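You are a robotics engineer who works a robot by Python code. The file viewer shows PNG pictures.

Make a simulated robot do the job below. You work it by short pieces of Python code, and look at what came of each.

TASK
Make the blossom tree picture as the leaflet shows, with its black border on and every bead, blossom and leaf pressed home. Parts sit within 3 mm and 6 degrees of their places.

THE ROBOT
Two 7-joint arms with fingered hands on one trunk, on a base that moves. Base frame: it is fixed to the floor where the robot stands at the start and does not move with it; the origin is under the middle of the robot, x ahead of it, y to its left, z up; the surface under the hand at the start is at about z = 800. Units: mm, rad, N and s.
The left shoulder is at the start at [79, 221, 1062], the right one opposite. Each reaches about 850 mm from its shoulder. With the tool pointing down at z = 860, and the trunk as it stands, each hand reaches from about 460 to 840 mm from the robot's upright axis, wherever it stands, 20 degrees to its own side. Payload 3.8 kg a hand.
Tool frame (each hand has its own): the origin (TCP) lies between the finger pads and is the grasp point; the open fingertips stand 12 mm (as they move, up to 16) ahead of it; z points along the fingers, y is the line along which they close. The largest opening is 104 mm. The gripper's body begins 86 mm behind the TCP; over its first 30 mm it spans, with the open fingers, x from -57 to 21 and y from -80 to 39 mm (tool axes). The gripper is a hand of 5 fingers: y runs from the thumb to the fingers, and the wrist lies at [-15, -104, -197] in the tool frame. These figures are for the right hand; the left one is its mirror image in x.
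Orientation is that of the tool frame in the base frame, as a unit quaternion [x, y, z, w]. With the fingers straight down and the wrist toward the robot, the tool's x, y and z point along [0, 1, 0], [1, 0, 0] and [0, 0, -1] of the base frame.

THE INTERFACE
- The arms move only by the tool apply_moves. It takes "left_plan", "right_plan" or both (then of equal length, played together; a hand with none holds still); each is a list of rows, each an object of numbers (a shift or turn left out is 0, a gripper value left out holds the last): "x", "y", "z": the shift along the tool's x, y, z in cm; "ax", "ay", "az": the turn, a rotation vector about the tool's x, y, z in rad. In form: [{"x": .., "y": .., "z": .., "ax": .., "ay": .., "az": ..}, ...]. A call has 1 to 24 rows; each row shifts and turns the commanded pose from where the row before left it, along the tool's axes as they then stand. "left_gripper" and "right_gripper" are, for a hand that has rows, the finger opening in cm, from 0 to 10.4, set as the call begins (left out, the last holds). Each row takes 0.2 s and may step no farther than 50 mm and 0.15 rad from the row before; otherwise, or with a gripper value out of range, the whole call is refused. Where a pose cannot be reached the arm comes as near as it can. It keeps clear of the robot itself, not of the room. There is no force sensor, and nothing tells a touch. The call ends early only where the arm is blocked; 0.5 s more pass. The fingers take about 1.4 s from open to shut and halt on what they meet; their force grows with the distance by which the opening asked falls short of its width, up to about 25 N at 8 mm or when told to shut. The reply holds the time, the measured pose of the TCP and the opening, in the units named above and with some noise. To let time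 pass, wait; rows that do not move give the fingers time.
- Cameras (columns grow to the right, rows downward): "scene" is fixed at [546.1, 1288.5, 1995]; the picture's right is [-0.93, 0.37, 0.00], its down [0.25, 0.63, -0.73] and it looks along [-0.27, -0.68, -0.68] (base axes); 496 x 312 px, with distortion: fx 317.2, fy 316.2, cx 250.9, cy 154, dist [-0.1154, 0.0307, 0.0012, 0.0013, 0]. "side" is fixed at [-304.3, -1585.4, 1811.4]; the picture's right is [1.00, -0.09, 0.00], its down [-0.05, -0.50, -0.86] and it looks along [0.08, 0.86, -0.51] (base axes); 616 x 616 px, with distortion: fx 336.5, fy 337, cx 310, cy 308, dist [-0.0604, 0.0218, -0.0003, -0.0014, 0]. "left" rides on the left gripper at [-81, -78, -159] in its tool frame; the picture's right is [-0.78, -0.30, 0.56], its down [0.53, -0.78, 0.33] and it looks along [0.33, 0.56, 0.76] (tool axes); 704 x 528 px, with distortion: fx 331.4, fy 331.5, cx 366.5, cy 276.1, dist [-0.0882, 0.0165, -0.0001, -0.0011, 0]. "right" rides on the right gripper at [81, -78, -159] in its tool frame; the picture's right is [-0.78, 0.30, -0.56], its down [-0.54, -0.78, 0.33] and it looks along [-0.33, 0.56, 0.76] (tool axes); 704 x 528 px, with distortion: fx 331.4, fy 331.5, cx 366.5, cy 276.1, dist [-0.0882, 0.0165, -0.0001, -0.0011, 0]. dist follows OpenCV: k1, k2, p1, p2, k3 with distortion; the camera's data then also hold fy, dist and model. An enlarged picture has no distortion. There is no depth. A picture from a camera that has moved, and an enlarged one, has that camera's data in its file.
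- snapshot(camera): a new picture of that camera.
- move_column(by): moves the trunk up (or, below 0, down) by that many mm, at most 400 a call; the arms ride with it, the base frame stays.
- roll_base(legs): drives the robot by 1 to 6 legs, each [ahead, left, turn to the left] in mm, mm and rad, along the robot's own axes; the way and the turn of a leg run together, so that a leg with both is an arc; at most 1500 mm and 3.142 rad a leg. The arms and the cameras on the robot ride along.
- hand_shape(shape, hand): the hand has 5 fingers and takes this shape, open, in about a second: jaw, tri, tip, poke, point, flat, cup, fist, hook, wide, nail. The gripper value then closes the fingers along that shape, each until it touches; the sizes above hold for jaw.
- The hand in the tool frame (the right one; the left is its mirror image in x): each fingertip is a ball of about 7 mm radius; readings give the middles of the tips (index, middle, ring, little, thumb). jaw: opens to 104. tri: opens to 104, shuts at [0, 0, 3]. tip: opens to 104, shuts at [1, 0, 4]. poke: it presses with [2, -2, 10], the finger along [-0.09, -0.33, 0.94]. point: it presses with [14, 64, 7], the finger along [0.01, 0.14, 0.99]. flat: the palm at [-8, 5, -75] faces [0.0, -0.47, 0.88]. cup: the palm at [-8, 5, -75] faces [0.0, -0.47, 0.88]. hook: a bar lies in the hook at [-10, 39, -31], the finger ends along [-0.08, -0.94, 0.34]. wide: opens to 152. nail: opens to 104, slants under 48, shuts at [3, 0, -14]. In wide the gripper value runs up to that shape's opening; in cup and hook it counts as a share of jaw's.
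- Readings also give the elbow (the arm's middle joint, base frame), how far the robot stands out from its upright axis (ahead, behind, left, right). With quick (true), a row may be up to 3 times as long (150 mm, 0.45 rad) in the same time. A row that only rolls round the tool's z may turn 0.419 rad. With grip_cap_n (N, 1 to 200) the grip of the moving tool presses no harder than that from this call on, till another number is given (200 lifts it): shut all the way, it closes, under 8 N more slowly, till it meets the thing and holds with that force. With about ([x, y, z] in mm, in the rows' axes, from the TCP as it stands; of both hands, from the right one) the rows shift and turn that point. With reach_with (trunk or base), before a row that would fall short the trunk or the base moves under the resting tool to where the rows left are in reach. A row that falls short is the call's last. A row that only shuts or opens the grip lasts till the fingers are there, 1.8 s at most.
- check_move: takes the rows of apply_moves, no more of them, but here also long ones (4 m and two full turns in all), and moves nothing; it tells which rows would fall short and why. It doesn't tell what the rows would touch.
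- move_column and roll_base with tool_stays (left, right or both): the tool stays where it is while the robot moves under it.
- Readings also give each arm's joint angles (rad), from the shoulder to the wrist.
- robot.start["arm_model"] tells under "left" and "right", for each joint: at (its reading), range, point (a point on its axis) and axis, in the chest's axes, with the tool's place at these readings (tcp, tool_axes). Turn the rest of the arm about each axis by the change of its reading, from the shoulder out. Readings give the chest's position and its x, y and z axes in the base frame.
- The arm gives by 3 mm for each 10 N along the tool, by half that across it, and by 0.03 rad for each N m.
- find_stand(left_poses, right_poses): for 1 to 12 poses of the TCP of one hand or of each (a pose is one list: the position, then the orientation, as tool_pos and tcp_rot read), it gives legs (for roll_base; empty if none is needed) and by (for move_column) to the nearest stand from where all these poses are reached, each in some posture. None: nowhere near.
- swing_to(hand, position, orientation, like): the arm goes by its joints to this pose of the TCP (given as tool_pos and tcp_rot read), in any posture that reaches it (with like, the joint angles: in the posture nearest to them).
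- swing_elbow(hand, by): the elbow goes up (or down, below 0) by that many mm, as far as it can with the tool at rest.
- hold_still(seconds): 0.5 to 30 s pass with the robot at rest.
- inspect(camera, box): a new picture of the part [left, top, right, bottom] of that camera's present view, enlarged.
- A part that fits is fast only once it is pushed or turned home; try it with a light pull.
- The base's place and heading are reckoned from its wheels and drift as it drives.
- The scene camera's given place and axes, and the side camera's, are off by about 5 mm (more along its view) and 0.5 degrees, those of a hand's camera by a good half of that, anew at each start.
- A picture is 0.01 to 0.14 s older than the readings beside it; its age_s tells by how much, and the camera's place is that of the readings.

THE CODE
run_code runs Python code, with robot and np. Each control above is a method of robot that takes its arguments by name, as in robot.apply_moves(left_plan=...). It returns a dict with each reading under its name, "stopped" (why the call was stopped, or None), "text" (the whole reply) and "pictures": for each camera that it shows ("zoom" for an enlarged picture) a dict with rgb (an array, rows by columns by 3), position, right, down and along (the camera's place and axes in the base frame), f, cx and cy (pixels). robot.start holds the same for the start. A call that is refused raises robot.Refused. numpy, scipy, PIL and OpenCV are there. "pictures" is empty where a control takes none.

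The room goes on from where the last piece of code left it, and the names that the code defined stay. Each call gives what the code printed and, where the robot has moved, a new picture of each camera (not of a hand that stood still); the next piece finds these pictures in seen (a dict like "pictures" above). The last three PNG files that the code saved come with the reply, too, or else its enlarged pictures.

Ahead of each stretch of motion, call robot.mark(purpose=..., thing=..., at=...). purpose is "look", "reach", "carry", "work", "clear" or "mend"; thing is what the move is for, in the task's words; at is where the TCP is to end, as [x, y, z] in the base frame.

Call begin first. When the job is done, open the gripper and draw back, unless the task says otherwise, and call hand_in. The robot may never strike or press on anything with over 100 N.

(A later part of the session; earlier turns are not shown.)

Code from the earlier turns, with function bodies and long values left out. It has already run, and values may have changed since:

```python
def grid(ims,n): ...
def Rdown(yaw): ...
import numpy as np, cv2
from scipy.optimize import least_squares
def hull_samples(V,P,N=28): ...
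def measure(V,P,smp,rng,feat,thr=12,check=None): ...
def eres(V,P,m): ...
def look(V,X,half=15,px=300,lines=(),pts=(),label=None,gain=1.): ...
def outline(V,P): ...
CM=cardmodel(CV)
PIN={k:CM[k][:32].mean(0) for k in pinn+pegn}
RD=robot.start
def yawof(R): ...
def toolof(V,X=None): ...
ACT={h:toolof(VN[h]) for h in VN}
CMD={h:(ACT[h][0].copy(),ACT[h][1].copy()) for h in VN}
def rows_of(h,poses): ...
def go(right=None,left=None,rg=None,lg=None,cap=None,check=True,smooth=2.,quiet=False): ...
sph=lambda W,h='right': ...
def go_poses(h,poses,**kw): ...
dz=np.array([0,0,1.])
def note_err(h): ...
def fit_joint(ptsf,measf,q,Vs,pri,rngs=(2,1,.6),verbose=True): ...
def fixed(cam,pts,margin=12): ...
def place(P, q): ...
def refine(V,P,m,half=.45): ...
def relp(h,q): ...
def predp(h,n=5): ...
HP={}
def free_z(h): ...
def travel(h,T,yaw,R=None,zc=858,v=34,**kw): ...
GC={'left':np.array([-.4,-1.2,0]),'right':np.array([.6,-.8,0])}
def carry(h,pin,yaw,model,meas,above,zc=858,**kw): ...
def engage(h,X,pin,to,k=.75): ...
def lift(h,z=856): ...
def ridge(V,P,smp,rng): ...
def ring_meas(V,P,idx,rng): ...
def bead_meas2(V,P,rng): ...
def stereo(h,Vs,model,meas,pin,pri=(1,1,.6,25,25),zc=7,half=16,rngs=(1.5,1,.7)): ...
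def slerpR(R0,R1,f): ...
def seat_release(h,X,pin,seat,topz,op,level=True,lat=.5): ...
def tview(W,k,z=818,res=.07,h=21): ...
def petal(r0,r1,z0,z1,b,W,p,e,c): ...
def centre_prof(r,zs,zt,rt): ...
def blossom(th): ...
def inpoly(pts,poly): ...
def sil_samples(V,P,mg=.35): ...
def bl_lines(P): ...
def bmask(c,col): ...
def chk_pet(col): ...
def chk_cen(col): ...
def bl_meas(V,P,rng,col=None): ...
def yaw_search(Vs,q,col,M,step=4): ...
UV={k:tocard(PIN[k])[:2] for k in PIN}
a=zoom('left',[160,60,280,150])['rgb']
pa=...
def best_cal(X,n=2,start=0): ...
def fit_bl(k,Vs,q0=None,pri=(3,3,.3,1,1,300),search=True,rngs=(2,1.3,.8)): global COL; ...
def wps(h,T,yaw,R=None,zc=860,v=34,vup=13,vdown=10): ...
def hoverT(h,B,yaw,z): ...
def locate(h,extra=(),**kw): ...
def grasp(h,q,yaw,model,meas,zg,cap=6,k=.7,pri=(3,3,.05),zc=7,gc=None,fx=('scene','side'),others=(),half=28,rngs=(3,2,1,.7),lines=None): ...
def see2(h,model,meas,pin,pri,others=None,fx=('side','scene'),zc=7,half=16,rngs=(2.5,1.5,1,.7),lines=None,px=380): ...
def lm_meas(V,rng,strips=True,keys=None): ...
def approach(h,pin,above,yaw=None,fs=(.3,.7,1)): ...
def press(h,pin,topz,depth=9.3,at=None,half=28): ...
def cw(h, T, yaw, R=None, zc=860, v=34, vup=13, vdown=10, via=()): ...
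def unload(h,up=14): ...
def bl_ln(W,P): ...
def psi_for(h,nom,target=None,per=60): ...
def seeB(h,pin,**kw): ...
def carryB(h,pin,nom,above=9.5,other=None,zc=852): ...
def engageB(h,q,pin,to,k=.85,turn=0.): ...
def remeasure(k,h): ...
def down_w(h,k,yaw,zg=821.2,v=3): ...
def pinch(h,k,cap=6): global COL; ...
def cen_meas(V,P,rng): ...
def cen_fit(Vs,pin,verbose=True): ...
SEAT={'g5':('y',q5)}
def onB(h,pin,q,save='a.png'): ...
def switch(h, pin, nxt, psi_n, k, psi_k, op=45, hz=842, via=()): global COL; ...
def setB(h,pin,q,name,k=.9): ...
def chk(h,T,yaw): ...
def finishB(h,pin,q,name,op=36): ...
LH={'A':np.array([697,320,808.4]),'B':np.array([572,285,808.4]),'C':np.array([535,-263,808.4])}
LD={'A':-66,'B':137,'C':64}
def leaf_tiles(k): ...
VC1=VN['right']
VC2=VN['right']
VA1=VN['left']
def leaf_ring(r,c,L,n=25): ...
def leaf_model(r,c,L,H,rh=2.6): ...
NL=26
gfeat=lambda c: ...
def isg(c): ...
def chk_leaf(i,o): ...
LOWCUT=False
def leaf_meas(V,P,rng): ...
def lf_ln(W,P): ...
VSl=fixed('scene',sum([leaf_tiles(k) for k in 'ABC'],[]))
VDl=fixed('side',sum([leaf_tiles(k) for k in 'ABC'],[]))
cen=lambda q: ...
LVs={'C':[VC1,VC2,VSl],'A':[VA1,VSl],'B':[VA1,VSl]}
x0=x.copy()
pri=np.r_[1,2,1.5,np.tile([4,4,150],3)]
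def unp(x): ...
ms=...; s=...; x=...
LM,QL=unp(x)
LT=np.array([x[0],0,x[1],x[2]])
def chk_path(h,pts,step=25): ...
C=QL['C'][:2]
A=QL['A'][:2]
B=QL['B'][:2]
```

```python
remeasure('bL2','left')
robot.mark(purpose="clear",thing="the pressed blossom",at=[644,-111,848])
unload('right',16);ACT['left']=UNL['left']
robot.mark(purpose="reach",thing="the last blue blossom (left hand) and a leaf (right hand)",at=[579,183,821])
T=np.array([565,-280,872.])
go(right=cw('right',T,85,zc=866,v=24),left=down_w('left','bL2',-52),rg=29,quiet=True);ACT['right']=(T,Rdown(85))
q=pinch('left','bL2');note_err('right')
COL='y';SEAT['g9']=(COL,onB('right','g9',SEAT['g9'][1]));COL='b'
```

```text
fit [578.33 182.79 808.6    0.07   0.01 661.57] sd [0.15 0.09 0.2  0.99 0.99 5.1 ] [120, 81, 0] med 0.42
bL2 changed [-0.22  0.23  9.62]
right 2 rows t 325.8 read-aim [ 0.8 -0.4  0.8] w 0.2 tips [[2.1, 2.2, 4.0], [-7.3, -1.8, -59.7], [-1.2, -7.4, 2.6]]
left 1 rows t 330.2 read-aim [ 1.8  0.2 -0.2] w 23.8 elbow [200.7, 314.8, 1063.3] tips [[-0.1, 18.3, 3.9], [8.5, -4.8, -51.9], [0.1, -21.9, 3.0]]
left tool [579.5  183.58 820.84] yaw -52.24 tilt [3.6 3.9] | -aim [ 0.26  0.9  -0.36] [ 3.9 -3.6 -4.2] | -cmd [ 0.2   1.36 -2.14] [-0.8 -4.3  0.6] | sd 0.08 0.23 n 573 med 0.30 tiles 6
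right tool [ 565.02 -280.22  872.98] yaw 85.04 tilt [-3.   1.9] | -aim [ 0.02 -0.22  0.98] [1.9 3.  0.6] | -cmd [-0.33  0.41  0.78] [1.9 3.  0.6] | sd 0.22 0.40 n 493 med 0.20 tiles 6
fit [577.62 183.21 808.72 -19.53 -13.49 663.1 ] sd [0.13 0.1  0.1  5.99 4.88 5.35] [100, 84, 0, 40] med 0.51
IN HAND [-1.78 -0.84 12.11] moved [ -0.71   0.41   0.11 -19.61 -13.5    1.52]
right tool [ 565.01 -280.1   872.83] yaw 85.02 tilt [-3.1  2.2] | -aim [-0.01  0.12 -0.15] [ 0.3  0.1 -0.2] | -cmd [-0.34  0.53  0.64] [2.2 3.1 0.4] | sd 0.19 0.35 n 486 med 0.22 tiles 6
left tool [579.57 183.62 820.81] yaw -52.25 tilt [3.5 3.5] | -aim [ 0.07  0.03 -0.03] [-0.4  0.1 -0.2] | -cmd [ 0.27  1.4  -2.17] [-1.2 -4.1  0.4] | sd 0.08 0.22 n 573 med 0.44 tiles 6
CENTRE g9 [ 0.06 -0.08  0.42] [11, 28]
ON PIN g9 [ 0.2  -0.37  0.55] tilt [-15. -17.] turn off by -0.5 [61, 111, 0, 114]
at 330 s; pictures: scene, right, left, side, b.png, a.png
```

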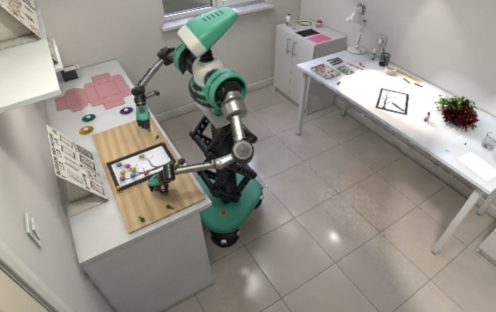

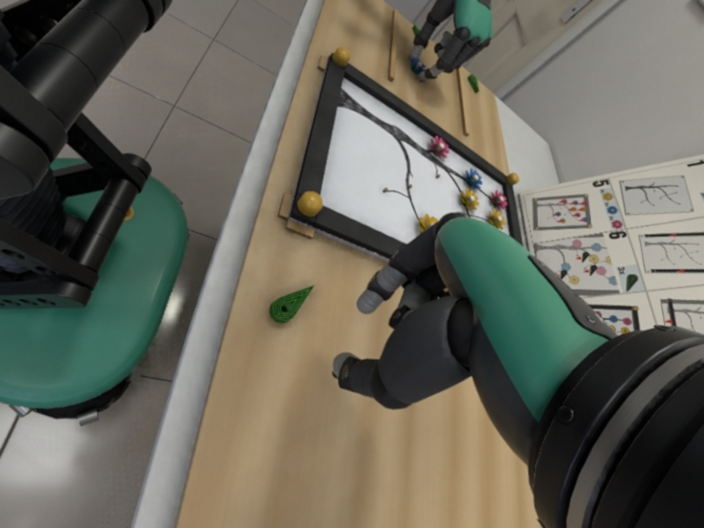

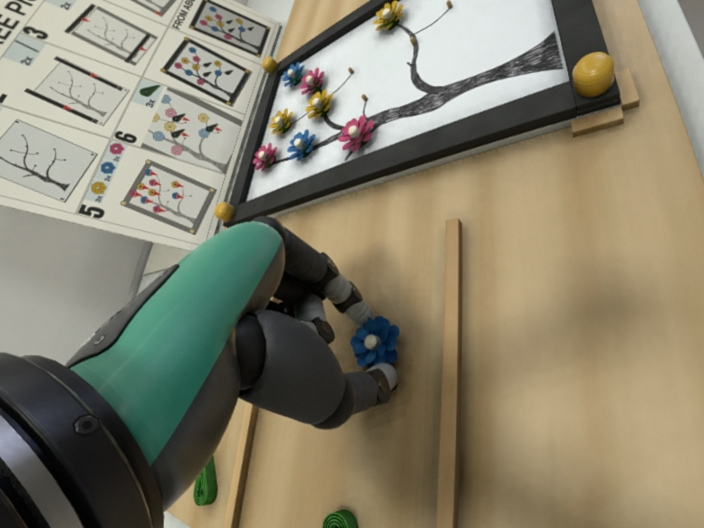

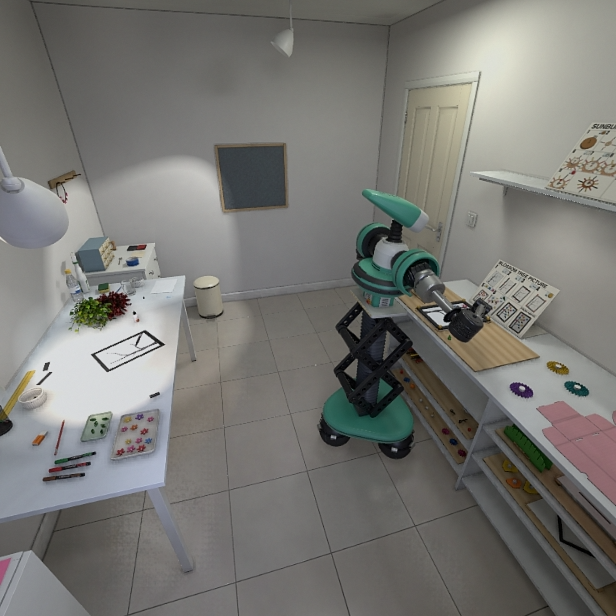

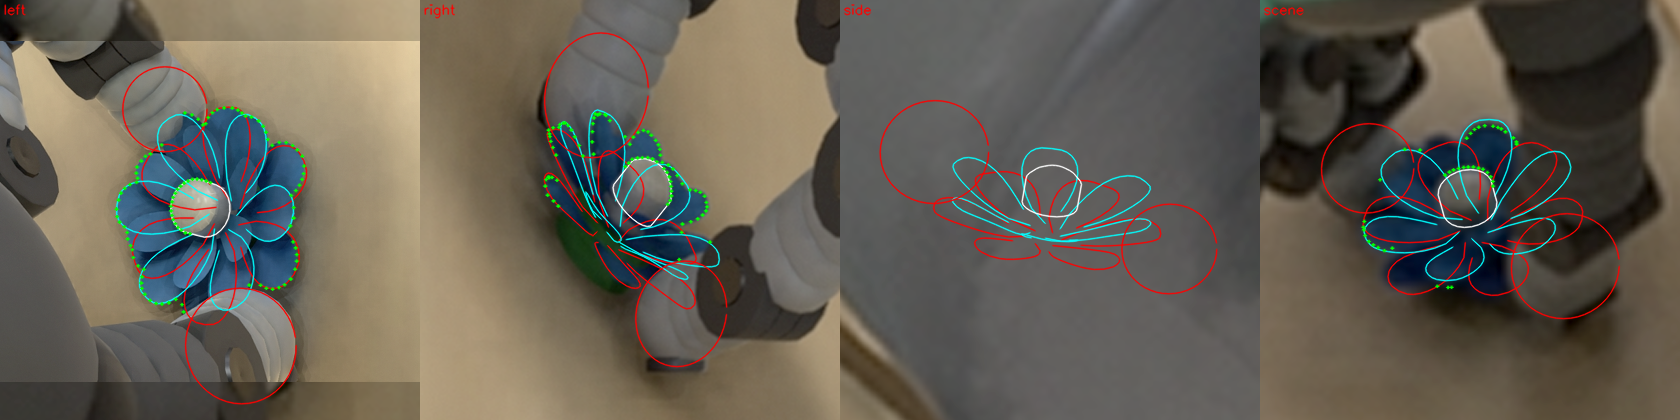

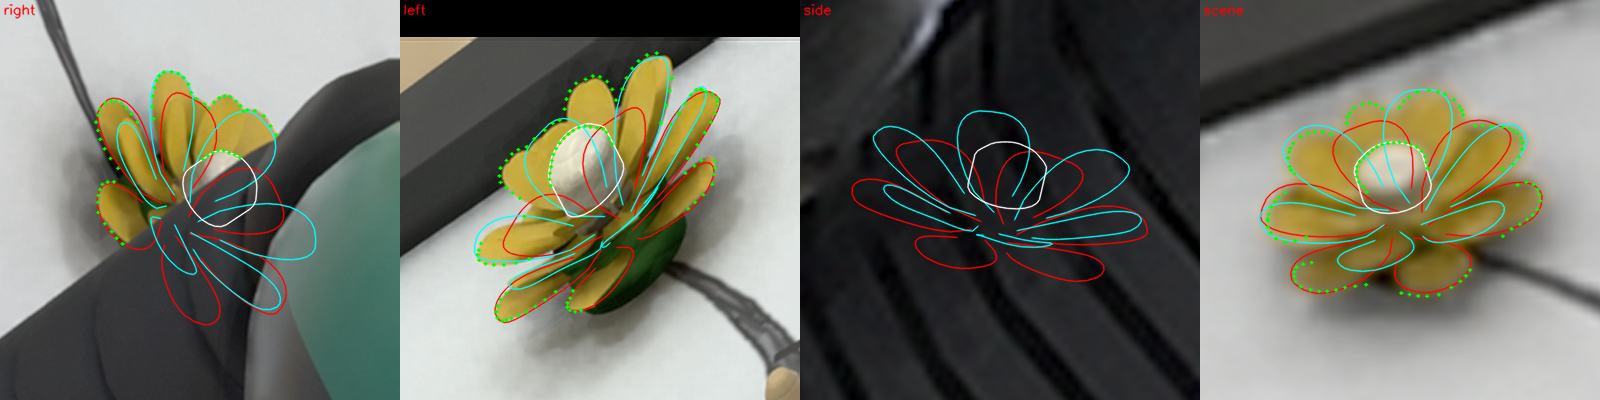

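```python
carryB('left','g8',10)
q=seeB('left','g8');note_err('left')
```

```text
psi 9.981173492921599
left 16 rows t 333.6 read-aim [ 1.1 -0.  -1.4] w 22.8 elbow [269.3, 144.8, 959.4] tips [[0.0, 20.2, 3.8], [8.3, -4.3, -54.0], [-0.4, -20.0, 3.0]]
left tool [611.13 -65.99 835.72] yaw 9.85 tilt [-20.5  -0.3] | -aim [ 0.09  0.65 -0.28] [-2.5 -4.8 -2.3] | -cmd [-0.23  0.19 -1.97] [-2.5 -4.8 -2.3] | sd 0.06 0.33 n 375 med 0.21 tiles 8
right tool [ 565.08 -280.35  872.93] yaw 85.04 tilt [-3.5  1.9] | -aim [ 0.07 -0.25  0.09] [-0.3  0.4  0.2] | -cmd [-0.27  0.28  0.73] [1.9 3.5 0.6] | sd 0.20 0.36 n 373 med 0.19 tiles 6
fit [ 610.87  -68.5   823.49  -22.09   23.28 1764.3 ] sd [0.09 0.12 0.12 4.94 5.69 5.07] [104, 96, 0, 22] med 0.51
PART - PIN g8 [0.65 0.02 9.09] tilt [-22.  23.] yaw 101.1 in hand [-2.46 -0.45 12.24]
turn off by 0.9
at 334 s; pictures: scene, left, side, b.png
```

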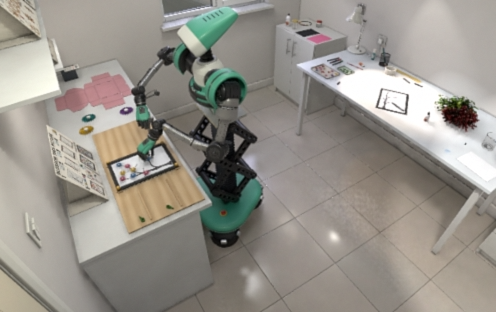

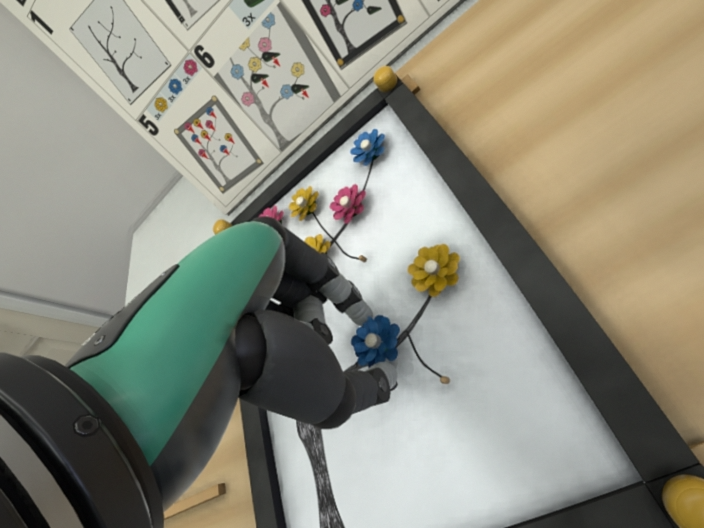

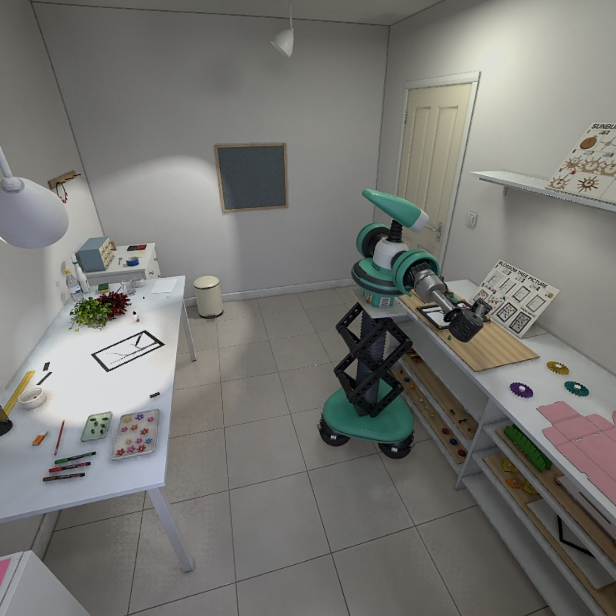

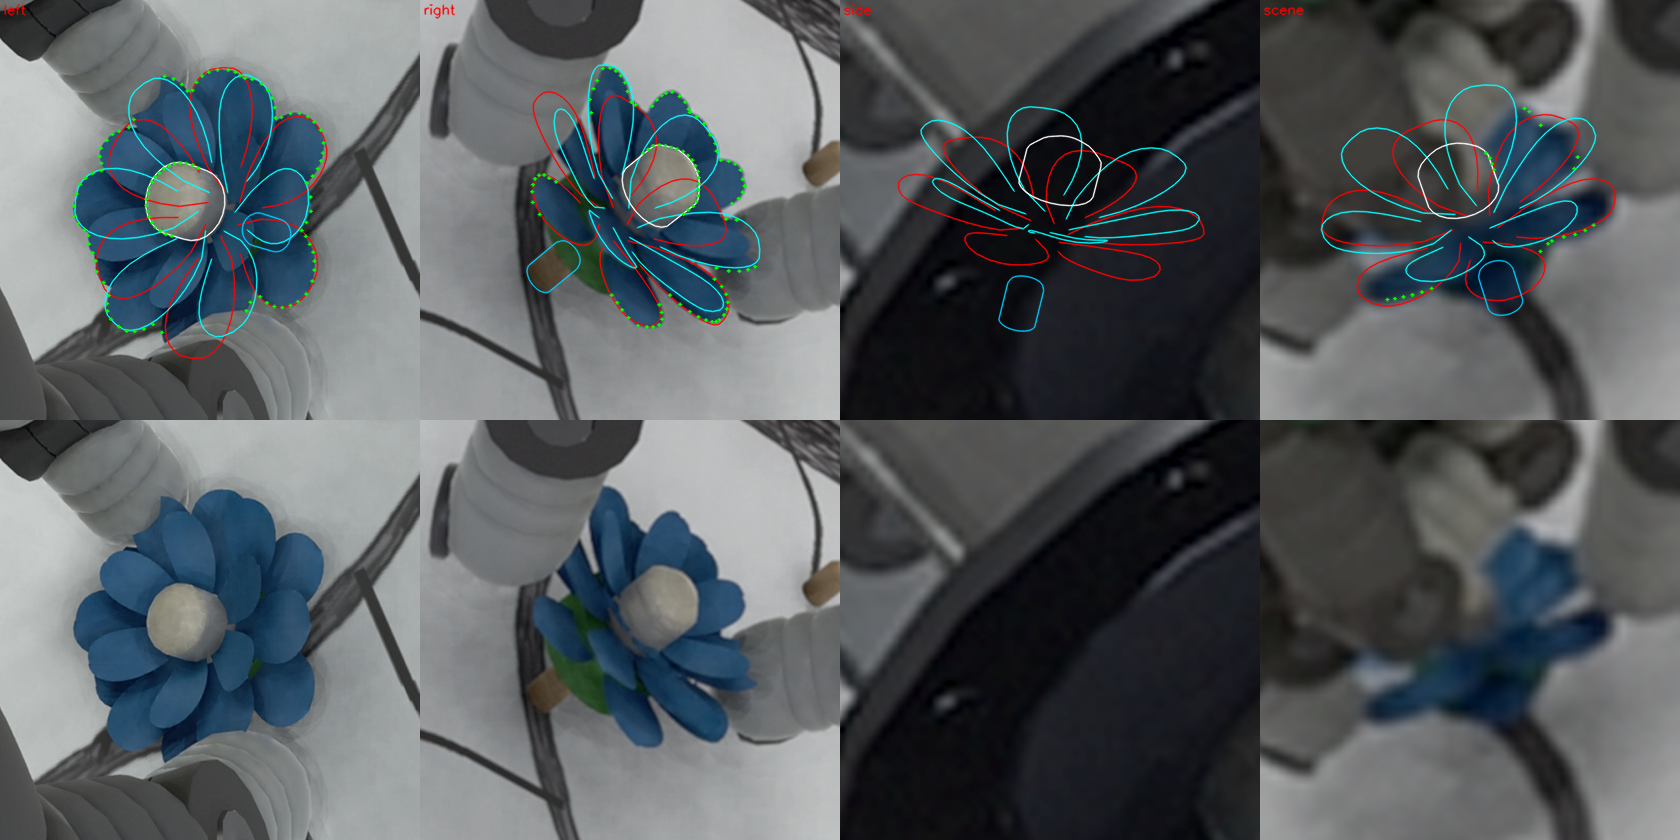

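```python
q=setB('left','g8',q,'blue')
```

```text
left 4 rows t 334.7 read-aim [ 1.1 -1.1  1.4] w 22.8 tips [[0.0, 20.2, 3.8], [8.3, -4.3, -54.0], [-0.4, -20.0, 3.0]]
left tool [610.33 -66.92 829.91] yaw 9.78 tilt [-18.9  -0.7] | -aim [-0.23 -0.91  0.68] [-0.5 -1.7 -1.2] | -cmd [-0.42 -0.74 -1.29] [-3.  -6.5 -3.6] | sd 0.06 0.33 n 350 med 0.22 tiles 9
right tool [ 565.11 -280.32  872.78] yaw 85.03 tilt [-3.6  2. ] | -aim [ 0.04  0.03 -0.14] [ 0.1  0.1 -0.1] | -cmd [-0.24  0.31  0.59] [2.1 3.6 0.6] | sd 0.21 0.38 n 346 med 0.22 tiles 6
fit [ 610.08  -68.9   817.58   14.76   32.38 1760.09] sd [0.09 0.12 0.12 4.94 5.46 4.91] [103, 104, 0, 22] med 0.47
PART - PIN g8 [-0.14 -0.38  3.19] tilt [15. 32.] yaw 100.8 in hand [-1.93 -0.36 12.32]
turn off by 0.6
left 2 rows t 335.6 read-aim [0.7 0.  1.4] w 22.8 tips [[0.0, 20.2, 3.8], [8.3, -4.3, -54.0], [-0.4, -20.0, 3.0]]
left 6 rows t 338.0 read-aim [ 2.  -0.   0.9] w 34.4 tips [[0.0, 25.4, 4.2], [8.8, -4.0, -46.9], [0.1, -25.7, 3.2]]
left tool [610.91 -67.71 845.62] yaw 9.79 tilt [-11.1  -3.7] | -aim [-0.03  0.28  0.52] [-3.7 11.1  0.2] | -cmd [-0.54 -0.42 -0.77] [-6.6  4.7 -3.3] | sd 0.07 0.38 n 387 med 0.27 tiles 7
right tool [ 565.02 -280.24  872.9 ] yaw 85.02 tilt [-3.4  1.7] | -aim [-0.09  0.08  0.12] [-0.3 -0.2 -0.1] | -cmd [-0.32  0.39  0.71] [1.7 3.4 0.5] | sd 0.20 0.37 n 372 med 0.18 tiles 6
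CENTRE g8 [-0.23 -0.5   0.64] [33, 33]
ON PIN g8 [ 0.   -0.25  0.29] tilt [-9. -0.] turn off by 0.7 [111, 123, 0, 101]
left 7 rows t 340.9 read-aim [ 2.2 -1.3 11.2] w 0.0 tips [[-1.9, 4.1, 3.1], [9.5, -4.2, -52.4], [2.2, -6.6, 4.3]]
left tool [611.31 -69.53 841.41] yaw 9.76 tilt [-1.6 -2.5] | -aim [ 0.38 -1.66  0.41] [ 1.1 -9.5 -0.5] | -cmd [-0.22 -2.17  8.94] [-5.5 -4.8 -3.9] | sd 0.07 0.37 n 374 med 0.29 tiles 7
PRESS about 32 N, tool z - top 11.0
right tool [ 563.57 -280.81  873.52] yaw 85.05 tilt [-1.9  2.3] | -aim [-1.46 -0.57  0.62] [ 0.6 -1.5  0.4] | -cmd [-1.78 -0.18  1.32] [2.4 1.9 0.9] | sd 0.20 0.36 n 343 med 0.15 tiles 6
at 341 s; pictures: scene, left, side, b.png, a.png, c.png
```

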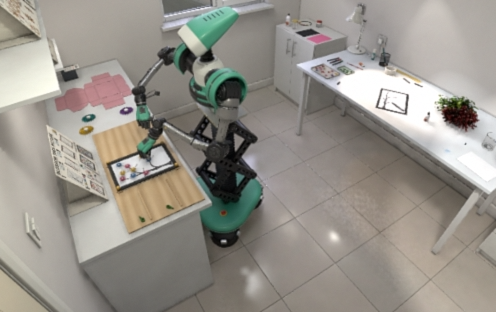

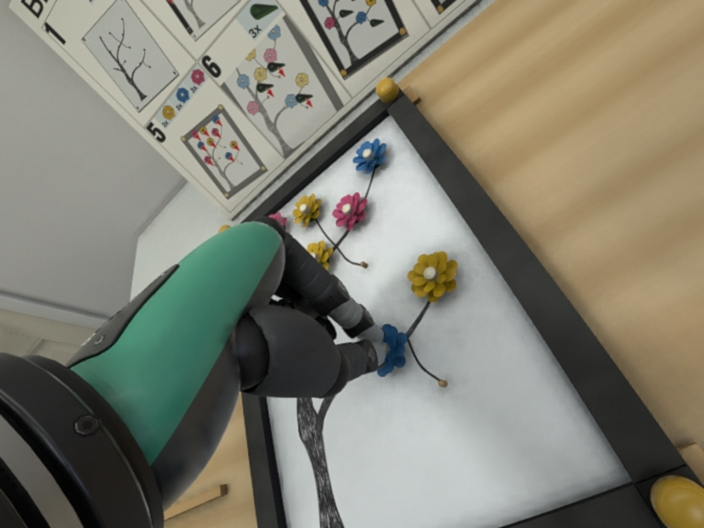

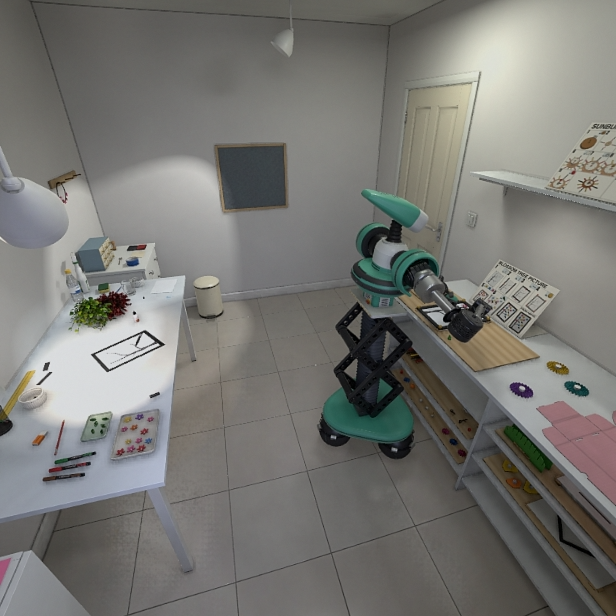

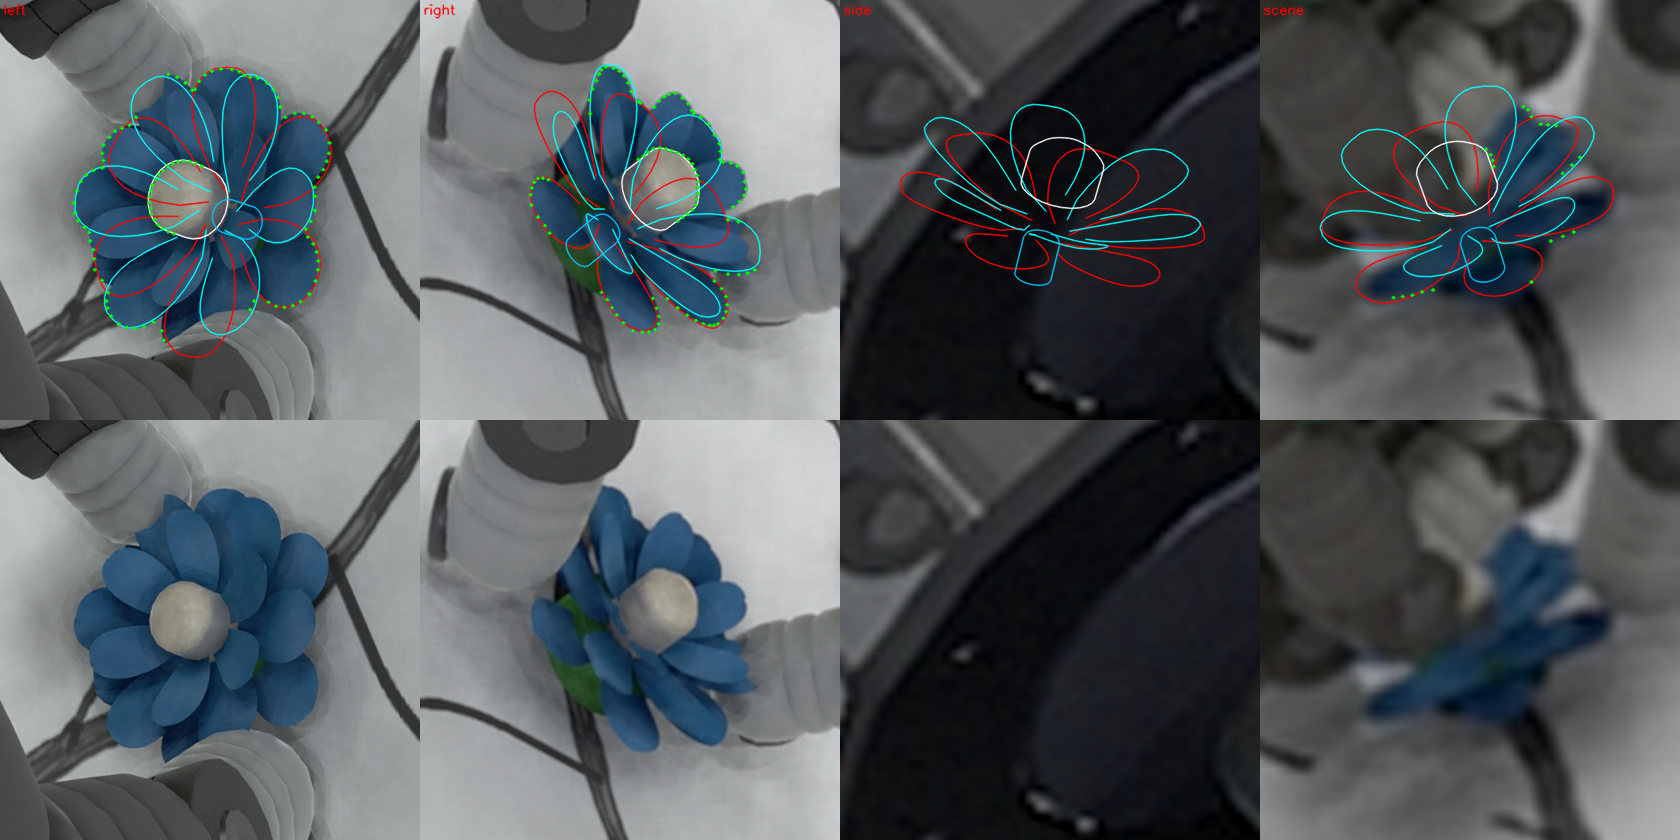

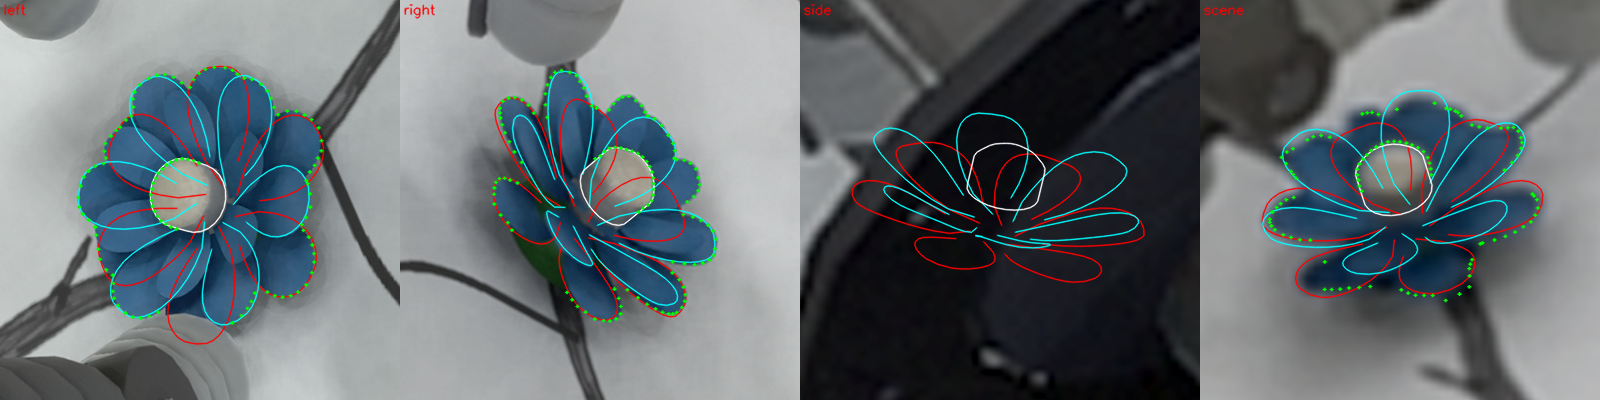

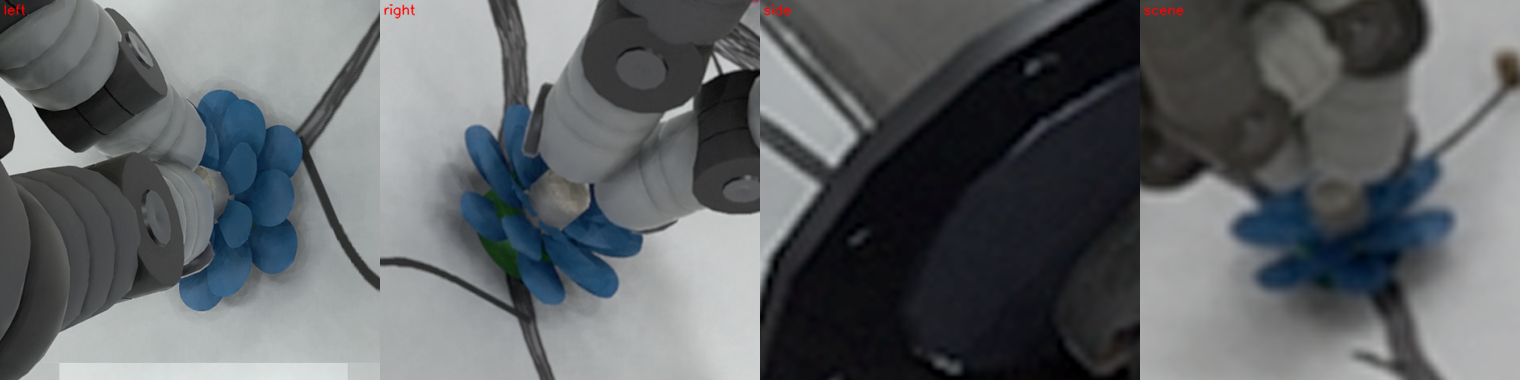

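```python
A_=cv2.resize(a,None,fx=1.3,fy=1.3,interpolation=cv2.INTER_CUBIC) if False else None
Hm,_=cv2.findHomography(np.array([pa[k] for k in pa],float),np.array([UV[k] for k in pa]))
for k,tp in (('l1',(484.5,411.5)),('l2',(492,324.5)),('l3',(649,404.5))):
    t=cv2.perspectiveTransform(np.array([[tp]],float),Hm)[0,0]-UV[k];print(k,np.linalg.norm(t).round(1),np.degrees(np.arctan2(t[1],t[0])).round(1))
YL=-104.7
def leaf_meas(V,P,rng):
    a,b,w,nn=hull_samples(V,P[:2*NL],80);hand=V.cam in('left','right')
    m=measure(V,P,(a,b,w,nn),rng,gfeat if hand else (lambda c:c[...,0]*1.),10,chk_leaf if hand else (lambda i,o:i[1]>1.15*i[0] and i[1]>1.15*i[2] and o[0]>i[0]+35 and not isg(o)))
    if len(m[0])==0: return m
    m=refine(V,P,m)
    wt=np.minimum(m[5],V.depth(P[m[0]])/(.2 if hand else 1.))
    low=(m[0]<NL)&(m[1]<NL)
    if P[:NL,2].min()<809.5 or LOWCUT: wt=np.where(low,wt*.4,wt)
    return m[:5]+(wt,)
def lpts(q): return list(place(np.array([[-6,0,4.],[5,0,4],[18,0,4],[30,0,4]]),q))
def leaf_fit(h,q0,pri,rngs=(3,2,1.2,.7),save='b.png',others=True,pin=None,half=30):
    o='left' if h=='right' else 'right';pts=lpts(q0)+([PIN[pin]] if pin else [])
    Vs=[locate(h,pts,cal=False)]+([locate(o,pts,cal=False)] if others else [])+[fixed(c,pts) for c in ('side','scene')]
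    q,ms,Vs=fit_joint(lambda q:place(LM,q),leaf_meas,q0,Vs,pri,rngs);ACT[h]=toolof(Vs[0]);globals()['LV']=Vs
    print('LEAF',q[:3],'tilt',q[3:5].round(0),'dir %.1f'%np.degrees(q[5]*1e-3),'| tool',ACT[h][0],'rel',relp(h,q)[0])
    ex=lambda W:[(outline(W,CM[pin]),(0,200,255))] if pin else sph(W,h)
    grid([look(W,cen(q),half,420,lf_ln(W,place(LM,q))+ex(W),[(m[4],(0,255,0))],W.cam,gain=1.4) for W,m in zip(Vs,ms)]+[look(W,cen(q),half,420,gain=1.4) for W in Vs],len(Vs)).save(save);return q
robot.mark(purpose="clear",thing="the pressed blossom",at=[610,-68,848])
unload('left',16)
robot.mark(purpose="reach",thing="the leaf on the right of the card",at=[531,-265,819])
psC=-23-(YL-np.degrees(QL['C'][5]*1e-3));print(psC)
TR_=hoverT('right',QL['C'],psC,837);TL_=np.array([585,185,872.])
go(left=cw('left',TL_,-70,zc=864,v=26),right=cw('right',TR_,psC,zc=858,v=8,vdown=7),lg=29,quiet=True)
ACT['left']=(TL_,Rdown(-70));ACT['right']=(TR_,Rdown(psC))
q=leaf_fit('right',QL['C'],(.3,.3,.1,1,1,15));note_err('left');note_err('right')
```

```text
l1 33.0 -115.3
l2 33.2 -114.8
l3 32.1 -114.7
left 2 rows t 342.2 read-aim [2.1 0.7 0.4] w 0.0 tips [[-1.8, 3.0, 4.2], [8.8, -4.2, -48.3], [1.6, -7.6, 4.7]]
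143.92608340800285
right tool [ 530.11 -263.42  837.02] yaw 143.92 tilt [-0.6  0.2] | -aim [-0.24  0.87  0.02] [ 0.2  0.6 -0.1] | -cmd [-1.07  1.89 -0.35] [ 0.2  0.6 -0.1] | sd 1.97 3.37 n 35 med 0.06 tiles 4
left tool [584.67 184.84 873.04] yaw -69.93 tilt [ 2.2 -2.9] | -aim [-0.33 -0.16  1.04] [-2.9 -2.2  1.2] | -cmd [-0.04  0.63 -0.9 ] [-2.9 -2.2  1.2] | sd 0.09 0.22 n 550 med 0.23 tiles 6
fit [ 530.28 -264.7   808.42    0.11   -0.08 1085.37] sd [0.12 0.17 0.08 0.99 0.99 3.87] [71, 32, 56, 76] med 0.14
LEAF [ 530.28 -264.7   808.42] tilt [ 0. -0.] dir 62.2 | tool [ 529.32 -264.58  838.07] rel [-0.5  -0.84 29.65]
at 346 s; pictures: scene, right, left, side, b.png
```

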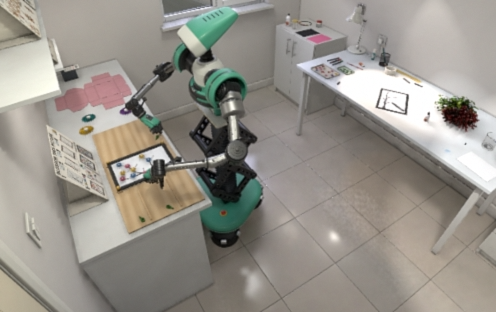

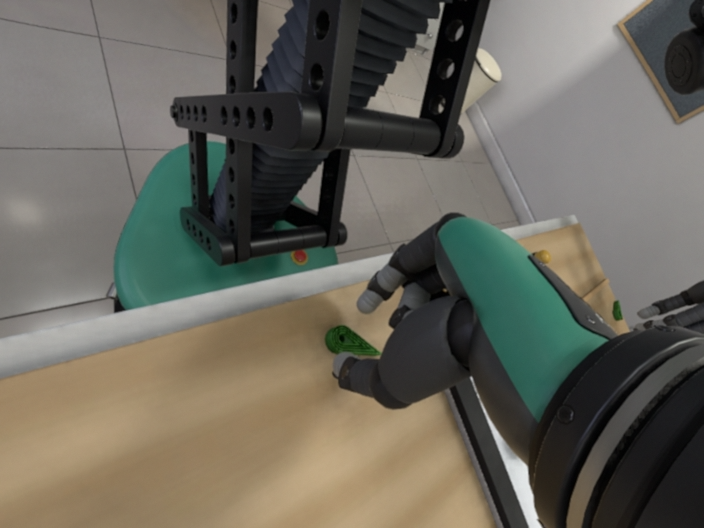

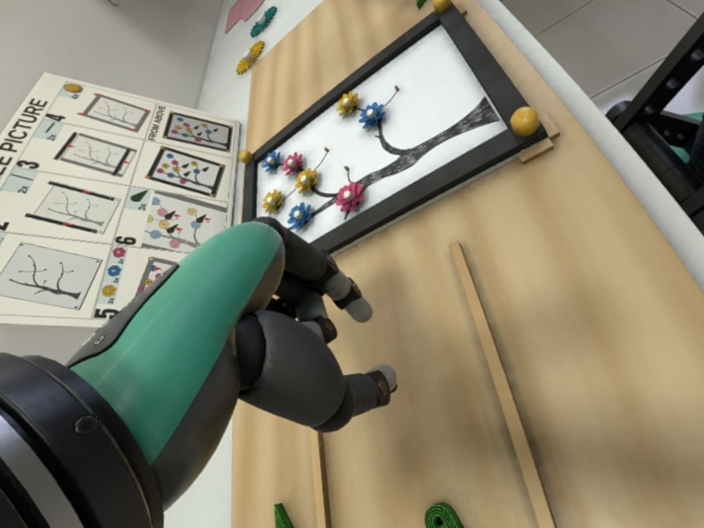

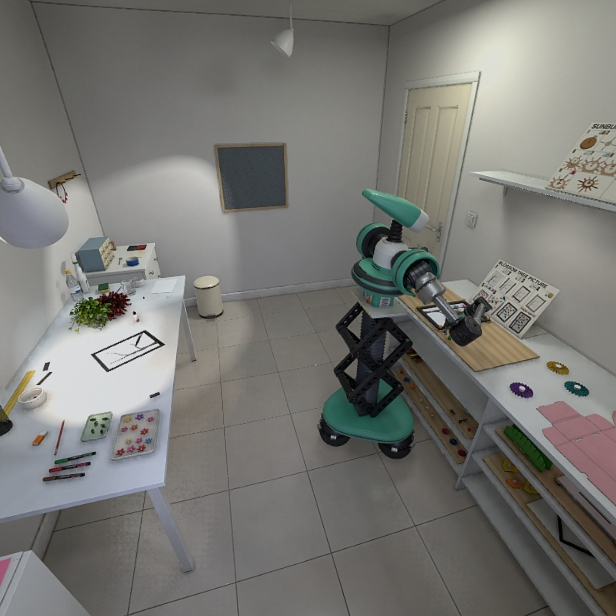

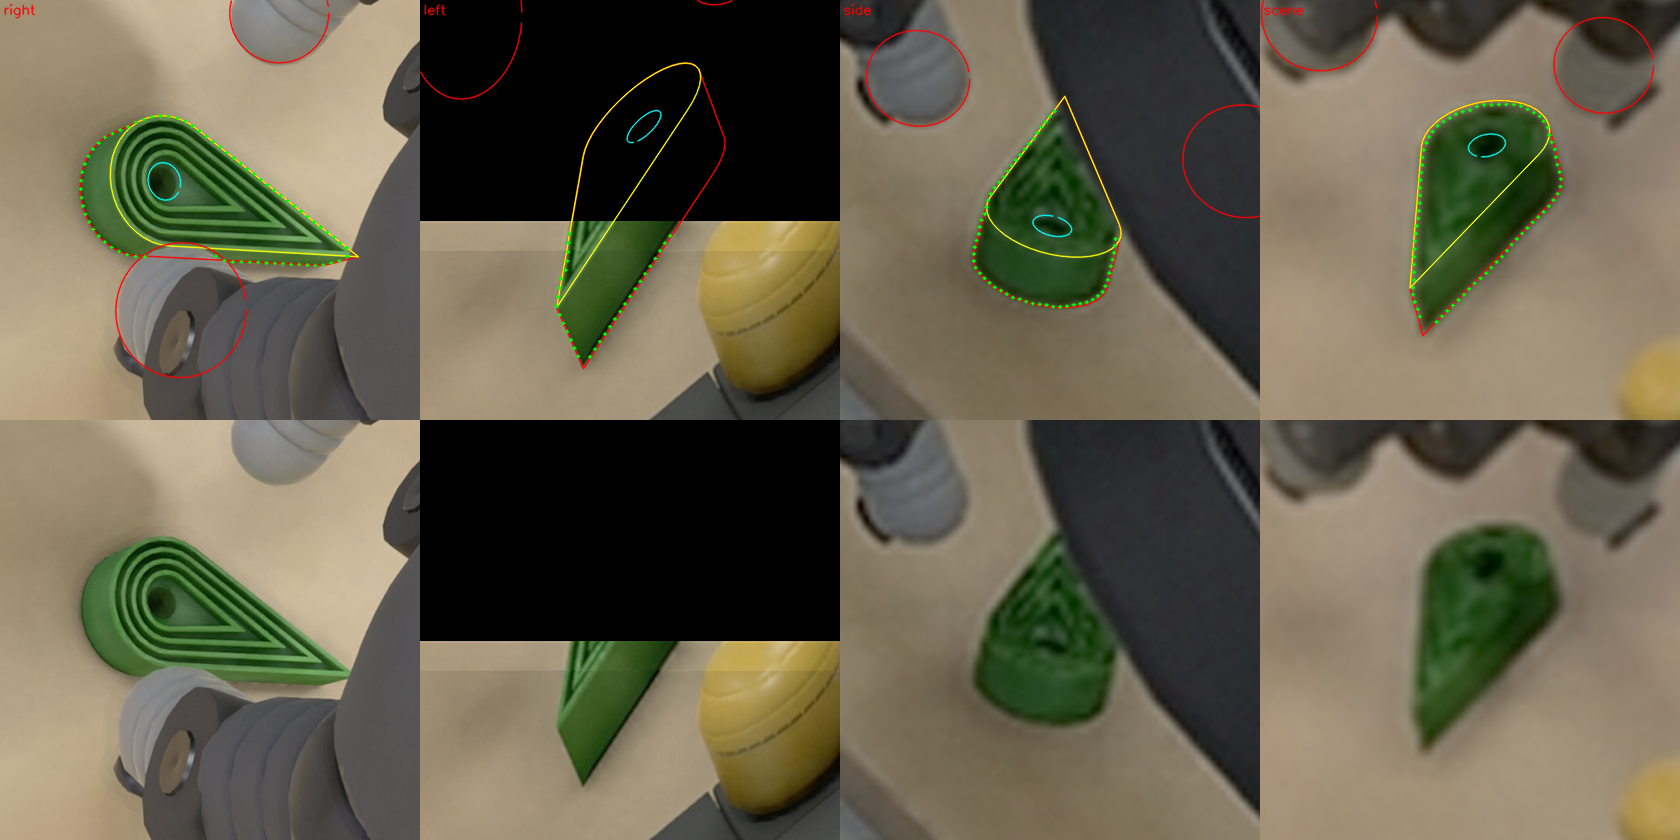

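```python
QL['C']=q.copy();GC['right']=np.array([.4,-.6,0])
ACT['right']=(np.r_[ACT['right'][0][:2],837.6],slerpR(Rdown(psC),ACT['right'][1],.4))
def leaf_pinch(h,k,psi,zg=818.9,cap=6):
    G=hoverT(h,QL[k],psi,zg);P,R=ACT[h];Ga=G.copy();Ga[:2]=P[:2]+(G[:2]-P[:2])*(.85 if np.linalg.norm(G[:2]-P[:2])<3 else 1)
    go(**{h:[(np.r_[Ga[:2],zg+10],psi,5),(np.r_[Ga[:2],zg+2],psi,4.5),(Ga,psi,2)]})
    go(**{h:[],h[0]+'g':0},cap=cap);ACT[h]=(ACT[h][0]+[0,0,.6],ACT[h][1])
    q=leaf_fit(h,QL[k],(2,2,.5,20,20,80));HP[h]=relp(h,q);print('moved',q-QL[k]);return q
q=leaf_pinch('right','C',psC)
```

```text
right 7 rows t 347.1 read-aim [ 3.5 -0.   2.1] w 28.8 elbow [405.8, -552.2, 1064.9] tips [[0.4, 21.0, 3.6], [-7.9, -2.5, -47.8], [-0.5, -23.2, 2.7]]
right 1 rows t 347.8 read-aim [2.6 0.4 3.1] w 13.9 elbow [405.8, -552.2, 1064.9] tips [[0.4, 15.5, 4.8], [-7.9, -2.5, -47.8], [-0.4, -15.2, 3.0]]
right tool [ 529.61 -263.96  821.05] yaw 143.90 tilt [0.1 4. ] | -aim [-0.31  0.15  1.55] [ 4.  -0.1 -0.5] | -cmd [-2.16  0.87  2.38] [ 3.5  0.1 -0.4] | sd 1.44 2.39 n 54 med 0.68 tiles 5
left tool [584.37 185.04 872.52] yaw -69.93 tilt [ 2.2 -3.2] | -aim [-0.3   0.2  -0.52] [-0.3  0.   0.1] | -cmd [-0.34  0.84 -1.42] [-3.2 -2.2  1.3] | sd 0.09 0.22 n 569 med 0.22 tiles 6
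fit [ 529.04 -264.1   808.21    9.07    8.56 1050.04] sd [ 0.21  0.28  0.24 12.1  13.36  7.21] [52, 28, 34, 44] med 0.20
LEAF [ 529.04 -264.1   808.21] tilt [9. 9.] dir 60.2 | tool [ 530.15 -265.87  823.16] rel [-0.78  1.95 14.94]
moved [ -1.24   0.61  -0.2    8.96   8.64 -35.34]
at 348 s; pictures: scene, right, side, b.png
```

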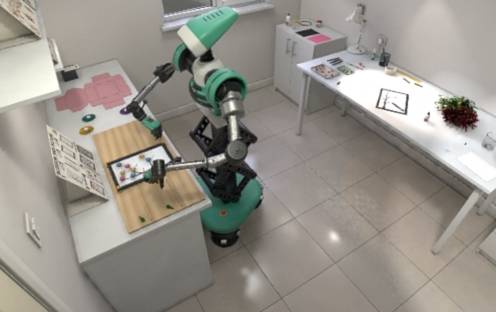

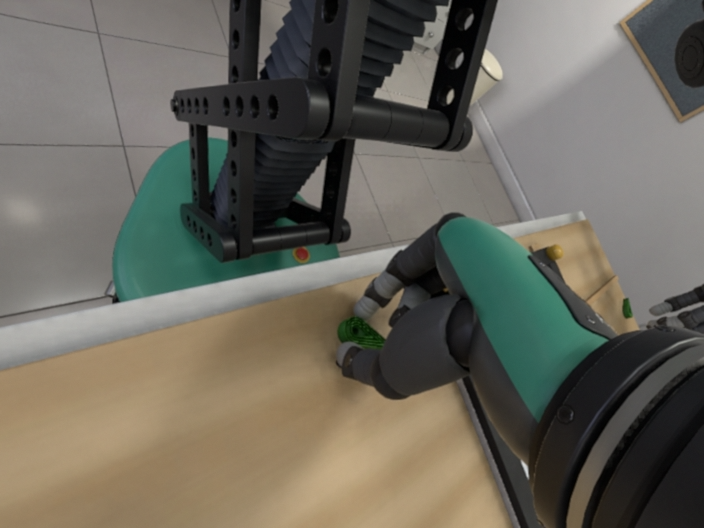

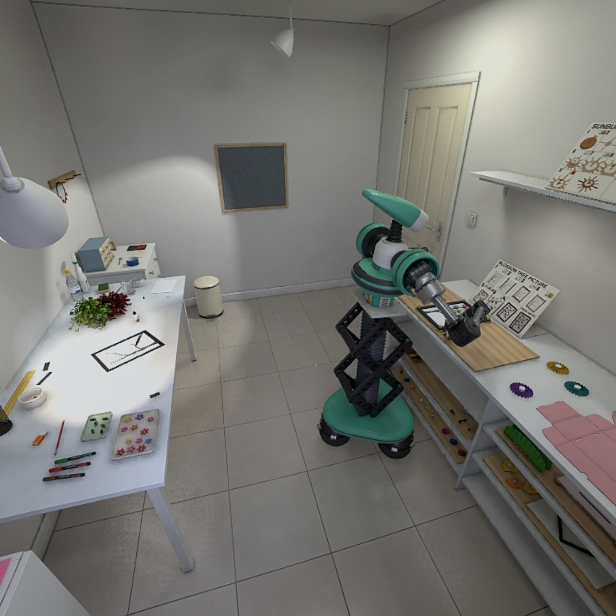

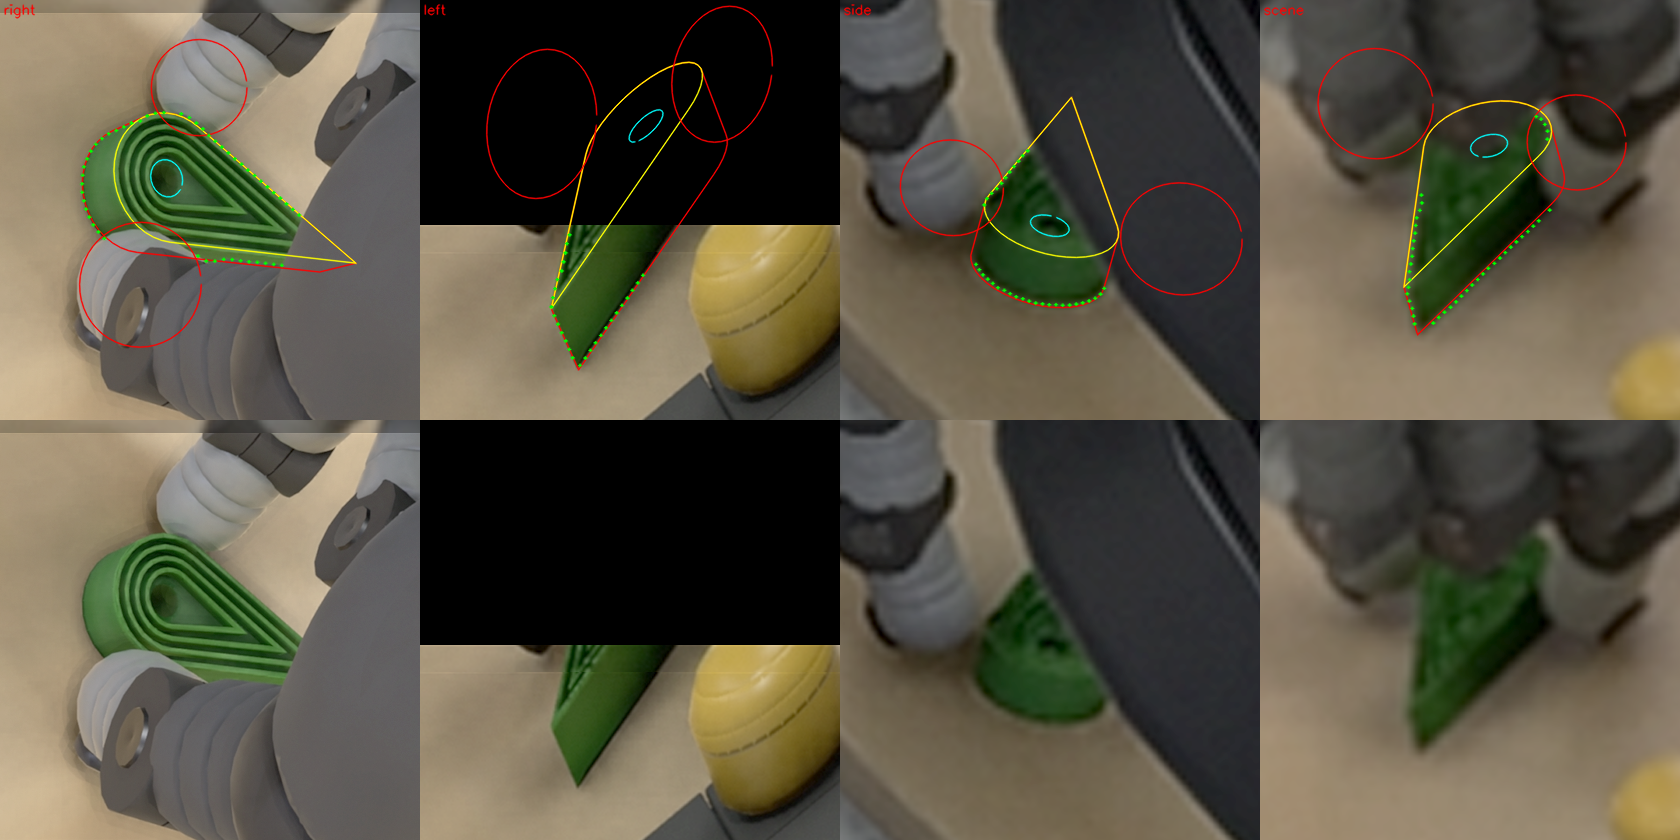

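```python
Rr=slerpR(Rdown(psC),ACT['right'][1],.3);ACT['right']=(q[:3]-Rr@np.array([.9,.3,11.4]),Rr);HP['right']=relp('right',q);print(ACT['right'][0],CMD['right'][0])
robot.mark(purpose="carry",thing="leaf onto its peg",at=[677,-62,826])
P,R=ACT['right'];go_poses('right',[(P+z*dz,R) for z in (4,12,22,30)])
q=leaf_fit('right',predp('right',6),(2,2,2,80,80,60))
```

```text
[ 529.81 -263.55  819.61] [ 531.77 -264.83  818.67]
right 4 rows t 349.1 read-aim [ 2.1 -2.3  0.7] w 12.5 tips [[0.4, 12.8, 4.1], [-7.2, -2.5, -55.9], [-0.4, -15.2, 3.0]]
right tool [ 530.1  -264.73  849.17] yaw 143.92 tilt [ 0.7 -0.9] | -aim [ 0.29 -1.19 -0.45] [-0.8 -0.5 -0.1] | -cmd [-1.67  0.11  0.49] [-1.3 -0.4  0. ] | sd 1.97 3.36 n 36 med 0.08 tiles 4
left tool [584.78 184.89 872.51] yaw -69.94 tilt [ 1.7 -2.8] | -aim [ 0.41 -0.15 -0.01] [ 0.4  0.5 -0.2] | -cmd [ 0.07  0.69 -1.43] [-2.8 -1.7  1.1] | sd 0.09 0.24 n 562 med 0.23 tiles 5
fit [ 529.89 -265.83  837.17   43.58   69.12 1135.79] sd [ 0.31  0.4   0.29 23.62 21.57  7.18] [46, 0, 17, 48] med 0.21
LEAF [ 529.89 -265.83  837.17] tilt [44. 69.] dir 65.1 | tool [ 530.12 -266.63  852.13] rel [-0.63  0.75 14.95]
at 349 s; pictures: scene, right, side, b.png
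```

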